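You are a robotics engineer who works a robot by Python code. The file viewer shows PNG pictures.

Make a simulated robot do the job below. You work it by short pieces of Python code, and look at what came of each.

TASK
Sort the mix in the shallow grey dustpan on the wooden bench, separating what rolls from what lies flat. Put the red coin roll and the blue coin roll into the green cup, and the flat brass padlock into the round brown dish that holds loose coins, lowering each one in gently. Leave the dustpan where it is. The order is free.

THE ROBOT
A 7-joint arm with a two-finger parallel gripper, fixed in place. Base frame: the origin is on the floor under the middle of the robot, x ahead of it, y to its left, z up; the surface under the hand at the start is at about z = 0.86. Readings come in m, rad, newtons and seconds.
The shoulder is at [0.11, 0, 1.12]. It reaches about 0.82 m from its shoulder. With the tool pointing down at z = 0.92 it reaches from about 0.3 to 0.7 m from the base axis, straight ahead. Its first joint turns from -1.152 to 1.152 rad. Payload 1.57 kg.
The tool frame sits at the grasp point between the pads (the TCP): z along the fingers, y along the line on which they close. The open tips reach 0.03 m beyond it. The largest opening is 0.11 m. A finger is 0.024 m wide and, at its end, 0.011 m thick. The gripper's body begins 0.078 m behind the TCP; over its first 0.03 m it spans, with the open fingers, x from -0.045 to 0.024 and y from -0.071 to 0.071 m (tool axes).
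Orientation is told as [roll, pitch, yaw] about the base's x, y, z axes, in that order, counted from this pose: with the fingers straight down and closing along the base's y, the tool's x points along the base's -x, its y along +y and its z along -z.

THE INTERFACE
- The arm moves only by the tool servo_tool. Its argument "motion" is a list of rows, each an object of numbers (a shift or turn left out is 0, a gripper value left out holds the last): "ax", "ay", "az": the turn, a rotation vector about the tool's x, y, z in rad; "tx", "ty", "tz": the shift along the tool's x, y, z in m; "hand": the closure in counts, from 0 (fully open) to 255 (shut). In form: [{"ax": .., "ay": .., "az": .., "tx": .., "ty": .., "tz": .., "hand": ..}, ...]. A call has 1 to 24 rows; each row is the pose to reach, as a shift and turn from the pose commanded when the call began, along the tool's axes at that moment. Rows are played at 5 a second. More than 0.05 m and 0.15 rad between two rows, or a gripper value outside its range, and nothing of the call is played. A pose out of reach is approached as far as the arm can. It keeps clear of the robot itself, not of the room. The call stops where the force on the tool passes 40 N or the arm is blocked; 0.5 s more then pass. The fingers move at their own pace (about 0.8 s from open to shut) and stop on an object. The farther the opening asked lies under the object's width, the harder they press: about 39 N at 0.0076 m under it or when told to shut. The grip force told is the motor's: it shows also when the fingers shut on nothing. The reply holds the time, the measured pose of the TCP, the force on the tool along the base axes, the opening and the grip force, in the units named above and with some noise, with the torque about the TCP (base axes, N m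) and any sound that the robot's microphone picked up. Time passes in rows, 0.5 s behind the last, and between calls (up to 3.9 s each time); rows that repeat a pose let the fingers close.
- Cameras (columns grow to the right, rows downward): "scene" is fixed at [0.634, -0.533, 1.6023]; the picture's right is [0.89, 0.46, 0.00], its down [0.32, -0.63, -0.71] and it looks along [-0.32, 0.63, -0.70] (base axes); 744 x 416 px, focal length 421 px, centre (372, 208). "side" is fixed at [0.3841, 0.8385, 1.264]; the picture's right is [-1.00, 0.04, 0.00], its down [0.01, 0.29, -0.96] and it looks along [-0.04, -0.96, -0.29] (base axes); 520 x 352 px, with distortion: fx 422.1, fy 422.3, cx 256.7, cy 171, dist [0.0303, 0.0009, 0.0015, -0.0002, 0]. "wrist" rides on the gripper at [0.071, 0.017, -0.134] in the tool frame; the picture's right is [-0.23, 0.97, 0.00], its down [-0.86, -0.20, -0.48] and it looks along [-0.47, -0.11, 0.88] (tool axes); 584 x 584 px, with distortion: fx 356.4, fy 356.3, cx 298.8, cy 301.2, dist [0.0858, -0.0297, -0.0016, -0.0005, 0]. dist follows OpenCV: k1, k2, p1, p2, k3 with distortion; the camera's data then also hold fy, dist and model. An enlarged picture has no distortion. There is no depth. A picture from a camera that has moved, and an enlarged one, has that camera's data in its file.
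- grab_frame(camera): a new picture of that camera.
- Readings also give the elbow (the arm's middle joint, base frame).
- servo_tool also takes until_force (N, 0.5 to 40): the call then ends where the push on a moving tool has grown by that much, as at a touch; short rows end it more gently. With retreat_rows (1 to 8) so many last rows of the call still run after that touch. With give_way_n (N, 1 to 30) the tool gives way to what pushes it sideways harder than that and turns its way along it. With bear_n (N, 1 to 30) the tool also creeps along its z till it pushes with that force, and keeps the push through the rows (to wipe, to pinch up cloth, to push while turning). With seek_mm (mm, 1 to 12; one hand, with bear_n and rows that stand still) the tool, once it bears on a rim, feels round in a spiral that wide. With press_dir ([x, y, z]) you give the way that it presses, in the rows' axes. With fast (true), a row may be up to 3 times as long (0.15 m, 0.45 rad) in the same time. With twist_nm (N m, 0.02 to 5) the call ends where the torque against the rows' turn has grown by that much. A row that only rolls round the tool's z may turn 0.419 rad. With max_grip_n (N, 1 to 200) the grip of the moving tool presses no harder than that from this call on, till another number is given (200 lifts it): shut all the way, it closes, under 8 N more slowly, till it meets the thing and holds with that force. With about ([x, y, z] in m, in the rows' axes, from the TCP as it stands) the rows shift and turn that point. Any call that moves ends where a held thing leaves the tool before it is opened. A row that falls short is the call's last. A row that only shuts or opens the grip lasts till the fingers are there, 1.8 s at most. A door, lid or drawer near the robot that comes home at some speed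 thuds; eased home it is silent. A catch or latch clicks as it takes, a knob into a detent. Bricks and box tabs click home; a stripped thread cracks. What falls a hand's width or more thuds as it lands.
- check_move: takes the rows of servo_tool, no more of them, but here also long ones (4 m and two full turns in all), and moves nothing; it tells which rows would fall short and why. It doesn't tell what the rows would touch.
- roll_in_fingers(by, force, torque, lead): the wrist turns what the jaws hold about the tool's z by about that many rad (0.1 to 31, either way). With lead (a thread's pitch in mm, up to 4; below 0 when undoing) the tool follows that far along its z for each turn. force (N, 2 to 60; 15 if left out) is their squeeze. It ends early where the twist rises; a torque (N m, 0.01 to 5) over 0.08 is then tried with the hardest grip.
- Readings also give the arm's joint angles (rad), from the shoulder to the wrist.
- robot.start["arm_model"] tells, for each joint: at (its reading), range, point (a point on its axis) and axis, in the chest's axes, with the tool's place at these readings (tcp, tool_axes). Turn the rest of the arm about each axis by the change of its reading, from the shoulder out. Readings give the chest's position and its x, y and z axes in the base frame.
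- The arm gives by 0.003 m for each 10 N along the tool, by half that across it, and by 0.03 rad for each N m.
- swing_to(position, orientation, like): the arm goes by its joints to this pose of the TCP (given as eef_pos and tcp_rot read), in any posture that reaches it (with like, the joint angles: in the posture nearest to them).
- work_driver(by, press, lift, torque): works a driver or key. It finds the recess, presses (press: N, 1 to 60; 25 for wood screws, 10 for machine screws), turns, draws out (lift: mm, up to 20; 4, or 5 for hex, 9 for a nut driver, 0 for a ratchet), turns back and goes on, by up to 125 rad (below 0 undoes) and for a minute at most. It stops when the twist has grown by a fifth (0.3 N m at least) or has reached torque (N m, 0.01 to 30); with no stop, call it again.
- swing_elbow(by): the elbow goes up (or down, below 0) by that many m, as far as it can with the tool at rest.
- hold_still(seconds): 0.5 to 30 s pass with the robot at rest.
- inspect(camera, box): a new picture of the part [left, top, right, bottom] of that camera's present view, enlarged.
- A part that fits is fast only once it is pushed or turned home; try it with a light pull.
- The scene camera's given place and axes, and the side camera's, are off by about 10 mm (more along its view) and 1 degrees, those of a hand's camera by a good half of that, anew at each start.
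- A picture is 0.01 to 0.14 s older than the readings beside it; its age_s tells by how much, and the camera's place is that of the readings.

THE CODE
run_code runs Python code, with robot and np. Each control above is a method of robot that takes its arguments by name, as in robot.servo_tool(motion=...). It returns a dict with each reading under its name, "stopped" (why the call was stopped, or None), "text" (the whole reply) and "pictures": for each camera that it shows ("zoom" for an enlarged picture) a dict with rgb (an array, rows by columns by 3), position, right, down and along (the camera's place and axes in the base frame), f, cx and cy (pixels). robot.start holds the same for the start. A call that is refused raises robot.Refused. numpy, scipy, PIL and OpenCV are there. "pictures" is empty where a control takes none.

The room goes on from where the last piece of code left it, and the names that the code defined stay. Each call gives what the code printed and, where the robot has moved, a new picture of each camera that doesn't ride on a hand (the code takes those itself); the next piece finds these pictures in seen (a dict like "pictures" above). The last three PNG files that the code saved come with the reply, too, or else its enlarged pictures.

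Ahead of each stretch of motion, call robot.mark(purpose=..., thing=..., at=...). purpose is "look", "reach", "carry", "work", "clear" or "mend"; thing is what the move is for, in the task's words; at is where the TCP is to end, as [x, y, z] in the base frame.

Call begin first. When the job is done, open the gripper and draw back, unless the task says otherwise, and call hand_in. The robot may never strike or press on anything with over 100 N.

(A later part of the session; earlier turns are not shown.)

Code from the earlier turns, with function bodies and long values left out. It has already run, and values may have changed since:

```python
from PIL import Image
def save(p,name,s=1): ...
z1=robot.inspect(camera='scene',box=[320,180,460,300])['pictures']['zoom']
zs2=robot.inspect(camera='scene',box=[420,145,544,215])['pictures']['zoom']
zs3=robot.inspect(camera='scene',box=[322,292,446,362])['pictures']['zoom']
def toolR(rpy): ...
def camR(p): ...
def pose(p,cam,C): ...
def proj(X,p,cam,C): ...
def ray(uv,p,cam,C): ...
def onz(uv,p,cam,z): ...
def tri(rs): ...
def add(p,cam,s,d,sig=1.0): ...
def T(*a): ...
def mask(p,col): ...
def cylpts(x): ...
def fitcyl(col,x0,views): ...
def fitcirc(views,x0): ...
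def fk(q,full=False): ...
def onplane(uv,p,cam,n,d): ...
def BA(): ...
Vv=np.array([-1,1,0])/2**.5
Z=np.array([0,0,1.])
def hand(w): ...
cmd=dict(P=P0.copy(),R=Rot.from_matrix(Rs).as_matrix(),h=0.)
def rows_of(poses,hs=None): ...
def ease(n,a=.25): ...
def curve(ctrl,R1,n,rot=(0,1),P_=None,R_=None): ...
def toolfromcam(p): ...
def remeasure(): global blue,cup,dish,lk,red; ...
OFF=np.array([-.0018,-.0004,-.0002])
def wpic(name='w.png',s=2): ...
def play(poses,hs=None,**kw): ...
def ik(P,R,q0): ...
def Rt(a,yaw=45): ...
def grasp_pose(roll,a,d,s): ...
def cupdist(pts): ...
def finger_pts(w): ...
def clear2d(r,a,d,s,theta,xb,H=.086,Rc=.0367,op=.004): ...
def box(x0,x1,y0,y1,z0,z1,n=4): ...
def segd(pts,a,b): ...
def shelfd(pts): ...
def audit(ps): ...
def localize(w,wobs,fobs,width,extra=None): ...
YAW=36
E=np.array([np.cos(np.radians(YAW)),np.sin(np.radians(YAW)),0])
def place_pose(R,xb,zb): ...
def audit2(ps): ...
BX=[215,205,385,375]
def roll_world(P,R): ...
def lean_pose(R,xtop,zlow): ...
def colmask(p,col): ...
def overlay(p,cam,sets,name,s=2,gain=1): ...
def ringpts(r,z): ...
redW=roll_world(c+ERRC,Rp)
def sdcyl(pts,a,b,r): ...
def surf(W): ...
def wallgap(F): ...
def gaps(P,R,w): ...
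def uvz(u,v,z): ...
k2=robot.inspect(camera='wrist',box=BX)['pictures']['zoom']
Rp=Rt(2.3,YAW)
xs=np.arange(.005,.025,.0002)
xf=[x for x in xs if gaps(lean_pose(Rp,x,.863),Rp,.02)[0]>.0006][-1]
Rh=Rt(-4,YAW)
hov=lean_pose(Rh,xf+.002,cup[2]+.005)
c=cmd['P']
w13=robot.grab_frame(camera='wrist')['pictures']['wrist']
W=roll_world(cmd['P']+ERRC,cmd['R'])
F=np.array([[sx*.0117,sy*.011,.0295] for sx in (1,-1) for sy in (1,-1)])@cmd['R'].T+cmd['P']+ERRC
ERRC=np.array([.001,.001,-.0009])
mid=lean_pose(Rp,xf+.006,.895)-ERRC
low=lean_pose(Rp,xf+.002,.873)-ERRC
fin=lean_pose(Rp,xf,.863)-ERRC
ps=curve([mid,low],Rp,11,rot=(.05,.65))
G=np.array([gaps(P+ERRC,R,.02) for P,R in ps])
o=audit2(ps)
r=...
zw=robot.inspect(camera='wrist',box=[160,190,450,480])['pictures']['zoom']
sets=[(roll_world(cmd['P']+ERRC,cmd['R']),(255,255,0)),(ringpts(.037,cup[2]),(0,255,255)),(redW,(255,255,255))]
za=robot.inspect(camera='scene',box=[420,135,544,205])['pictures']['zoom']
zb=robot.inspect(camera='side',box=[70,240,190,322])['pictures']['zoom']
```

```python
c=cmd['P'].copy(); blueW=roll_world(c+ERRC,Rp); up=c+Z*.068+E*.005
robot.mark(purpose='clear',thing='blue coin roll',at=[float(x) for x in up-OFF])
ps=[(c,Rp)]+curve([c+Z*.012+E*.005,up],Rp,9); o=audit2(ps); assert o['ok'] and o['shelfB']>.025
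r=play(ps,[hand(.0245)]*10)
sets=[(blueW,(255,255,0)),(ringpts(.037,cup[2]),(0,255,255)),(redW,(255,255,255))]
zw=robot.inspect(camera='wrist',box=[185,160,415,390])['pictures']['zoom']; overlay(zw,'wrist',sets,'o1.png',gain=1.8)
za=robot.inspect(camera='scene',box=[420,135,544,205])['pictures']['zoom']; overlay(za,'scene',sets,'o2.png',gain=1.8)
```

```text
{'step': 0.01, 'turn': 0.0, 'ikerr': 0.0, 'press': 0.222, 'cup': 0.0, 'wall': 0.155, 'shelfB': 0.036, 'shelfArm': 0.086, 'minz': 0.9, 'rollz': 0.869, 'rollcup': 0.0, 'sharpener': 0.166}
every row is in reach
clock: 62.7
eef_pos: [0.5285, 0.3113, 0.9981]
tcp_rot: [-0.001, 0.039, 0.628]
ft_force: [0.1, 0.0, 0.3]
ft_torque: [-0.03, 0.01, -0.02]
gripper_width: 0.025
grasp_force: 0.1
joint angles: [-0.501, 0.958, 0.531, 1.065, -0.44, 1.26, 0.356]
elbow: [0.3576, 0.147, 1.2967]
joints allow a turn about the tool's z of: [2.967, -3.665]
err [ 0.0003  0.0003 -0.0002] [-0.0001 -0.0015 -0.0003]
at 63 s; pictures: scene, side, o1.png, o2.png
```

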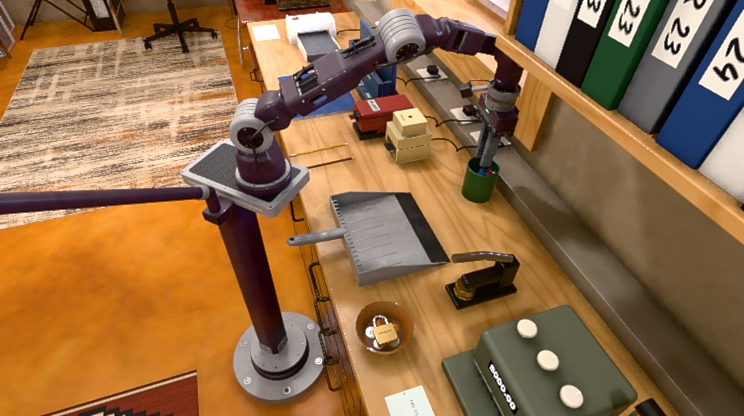

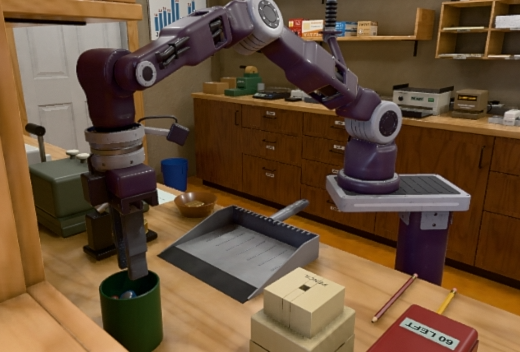

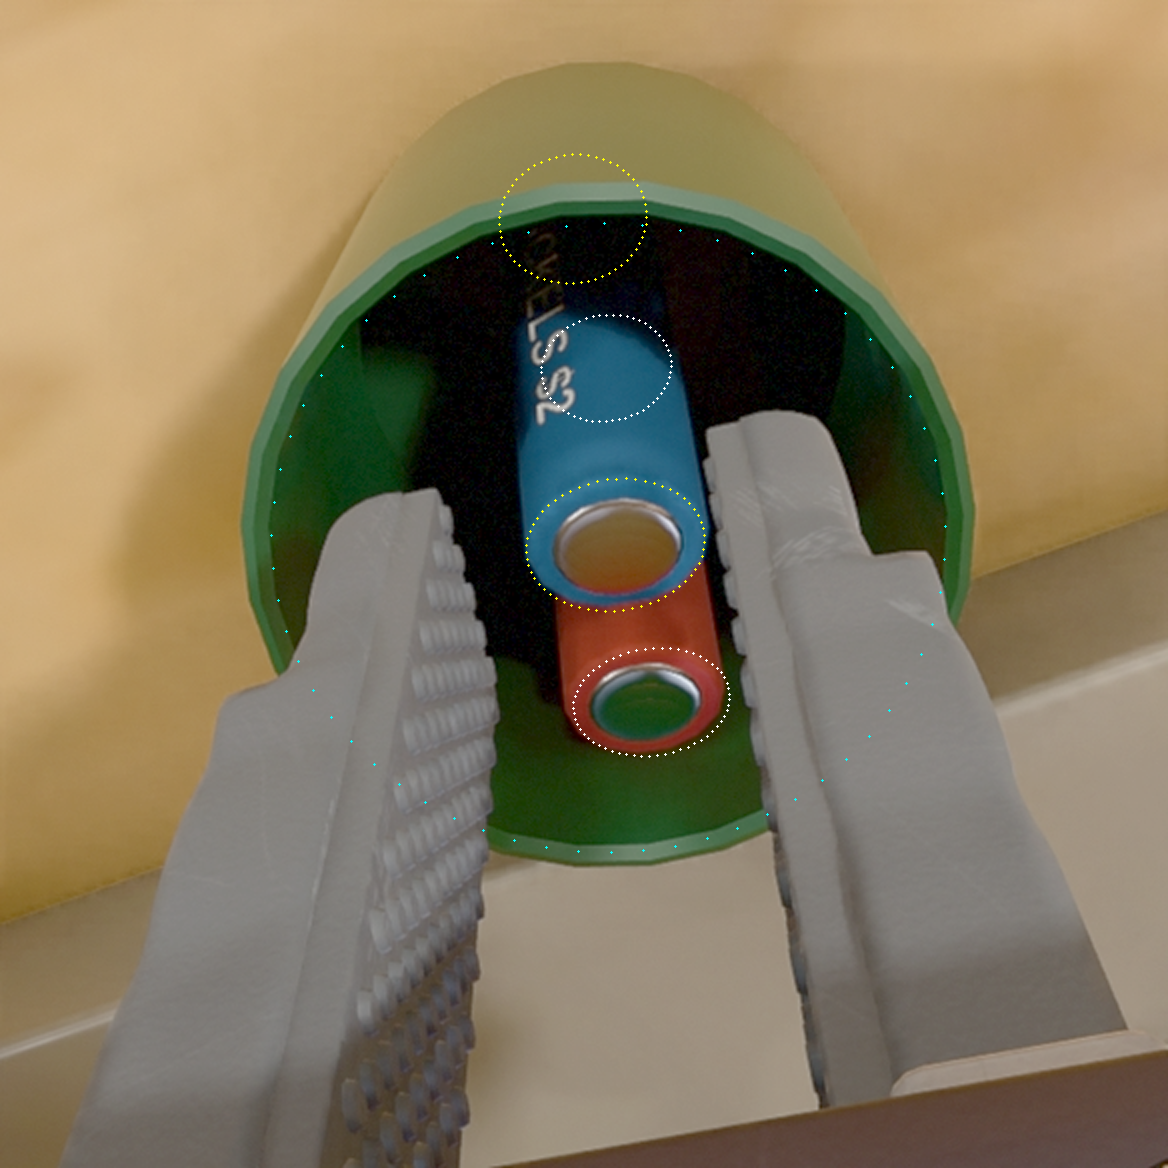

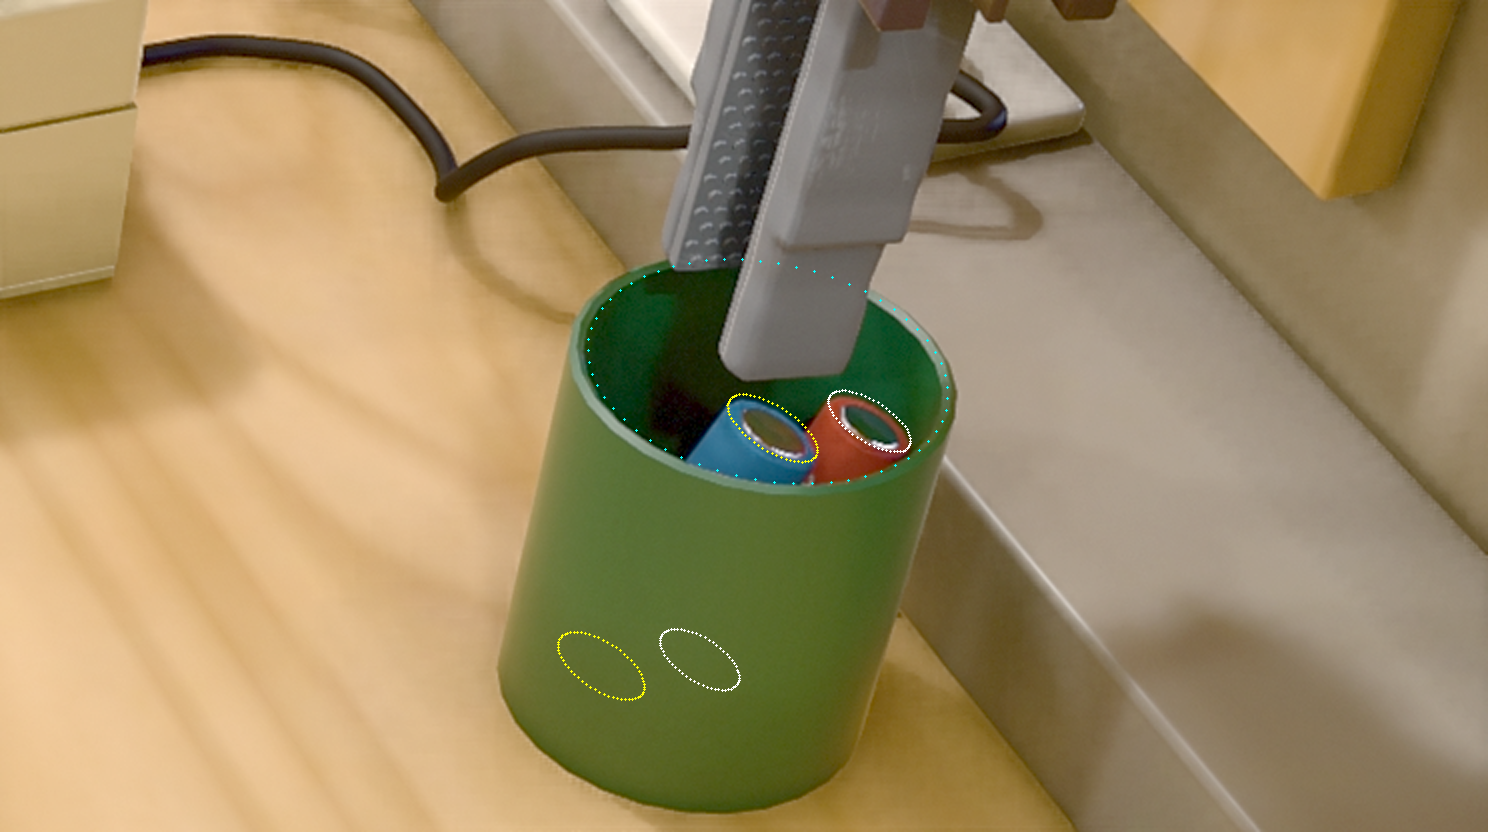

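```python
c=cmd['P'].copy(); end=c-E*.15+Z*.06
ps=curve([c-E*.06+Z*.025+Vv*.005,end],Rt(0,YAW),9); o=audit2(ps); assert o['ok'] and o['shelfB']>.025
robot.mark(purpose='clear',thing='green cup',at=[float(x) for x in end-OFF])
r=play(ps,[hand(.0245)]*2+[hand(.045),hand(.065),hand(.085)]+[0.]*4)
f1=robot.inspect(camera='scene',box=[420,145,544,215])['pictures']['zoom']
f2=robot.inspect(camera='scene',box=[322,292,446,362])['pictures']['zoom']
f3=robot.inspect(camera='scene',box=[320,180,460,300])['pictures']['zoom']
Image.fromarray(np.vstack([np.hstack([a['rgb'],b['rgb']]) for a,b in ((zs2,f1),(zs3,f2),(z1,f3))])).save('final.png')
```

```text
{'step': 0.023, 'turn': 0.006, 'ikerr': 0.0, 'press': 0.248, 'cup': 0.021, 'wall': 0.16, 'shelfB': 0.035, 'shelfArm': 0.086, 'minz': 0.97, 'rollz': 0.939, 'rollcup': 0.0, 'sharpener': 0.16}
every row is in reach
clock: 65.0
eef_pos: [0.4065, 0.2247, 1.0569]
tcp_rot: [-0.001, 0.0, 0.629]
ft_force: [0.1, -0.4, -0.1]
ft_torque: [0.0, 0.0, 0.0]
gripper_width: 0.1097
grasp_force: 0.0
joint angles: [-0.384, 0.419, 0.524, 1.857, -0.258, 0.935, 0.398]
elbow: [0.2506, 0.0727, 1.4186]
joints allow a turn about the tool's z of: [3.142, -4.363]
err [-0.0004  0.0018 -0.0014] [-0.0008 -0.0006  0.0007]
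at 65 s; pictures: scene, side, final.png
```

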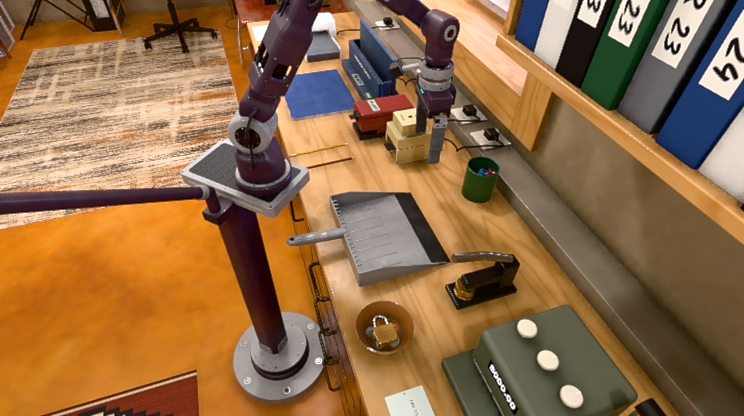

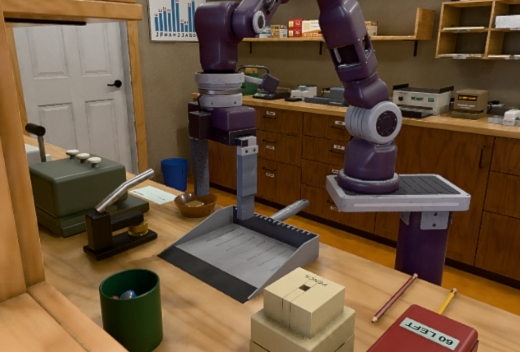

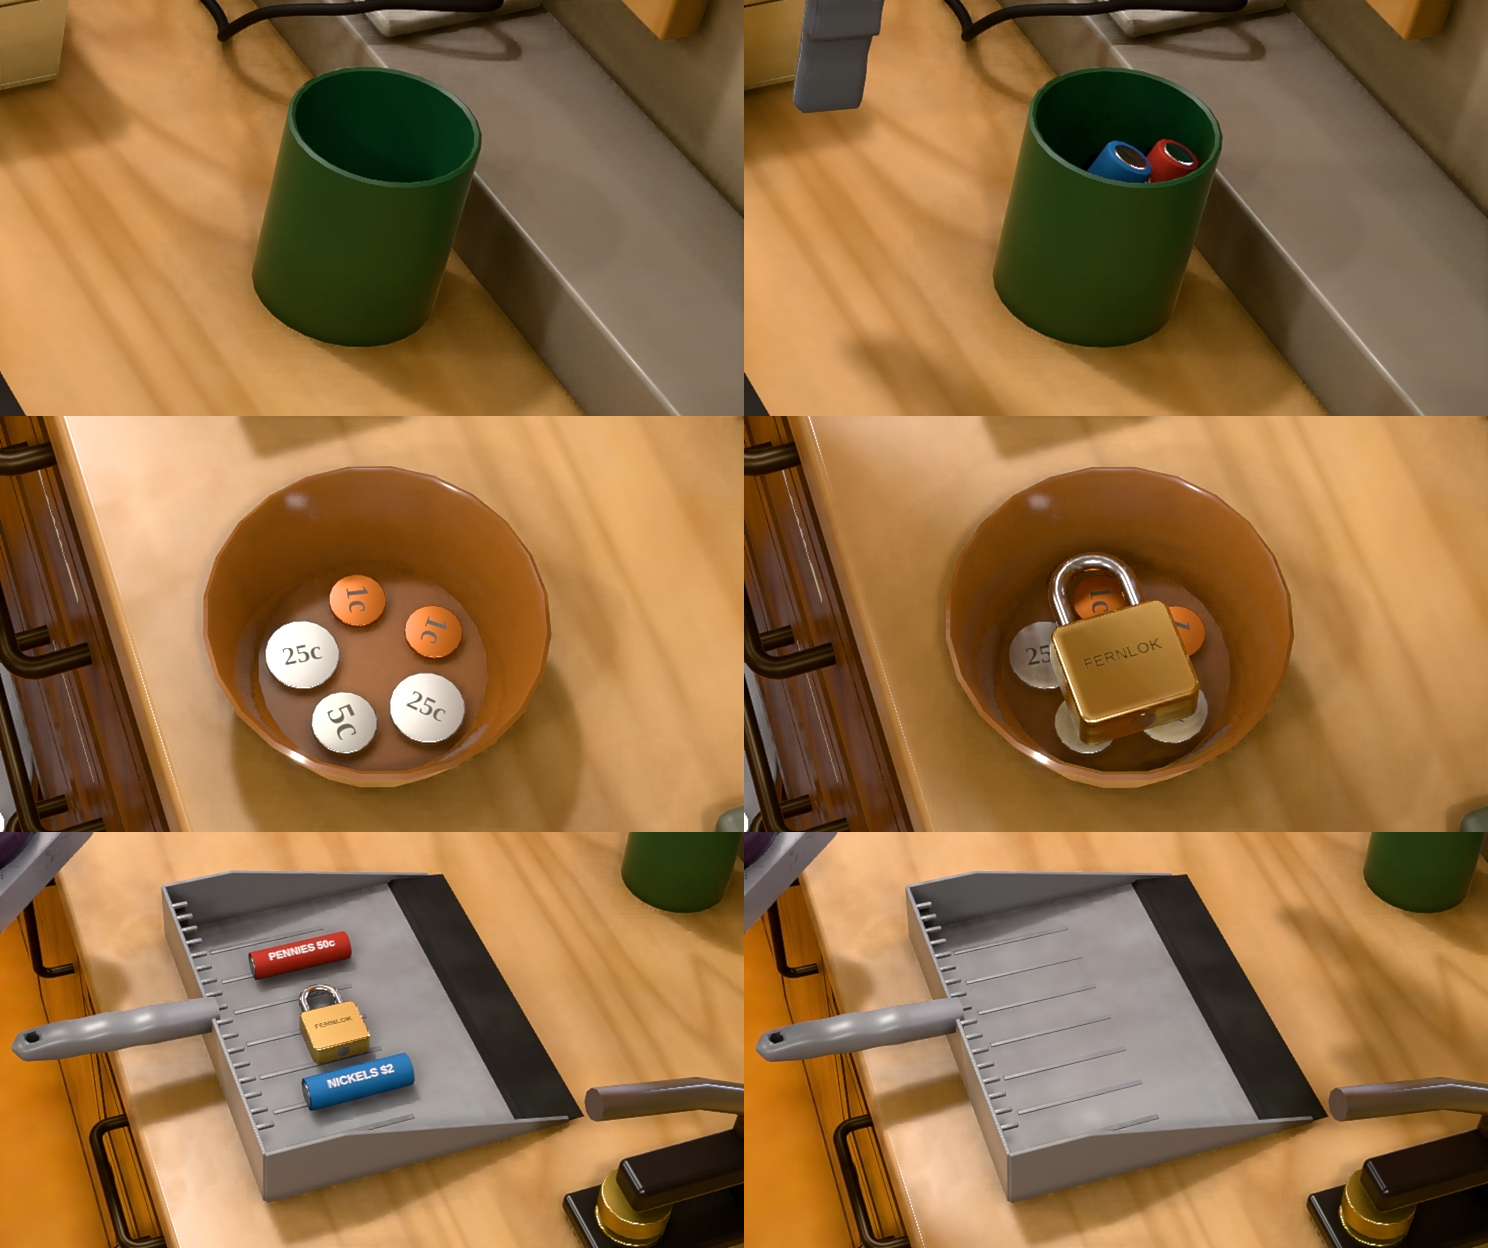

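Request:
hand_in()

```text
Handed in.
```

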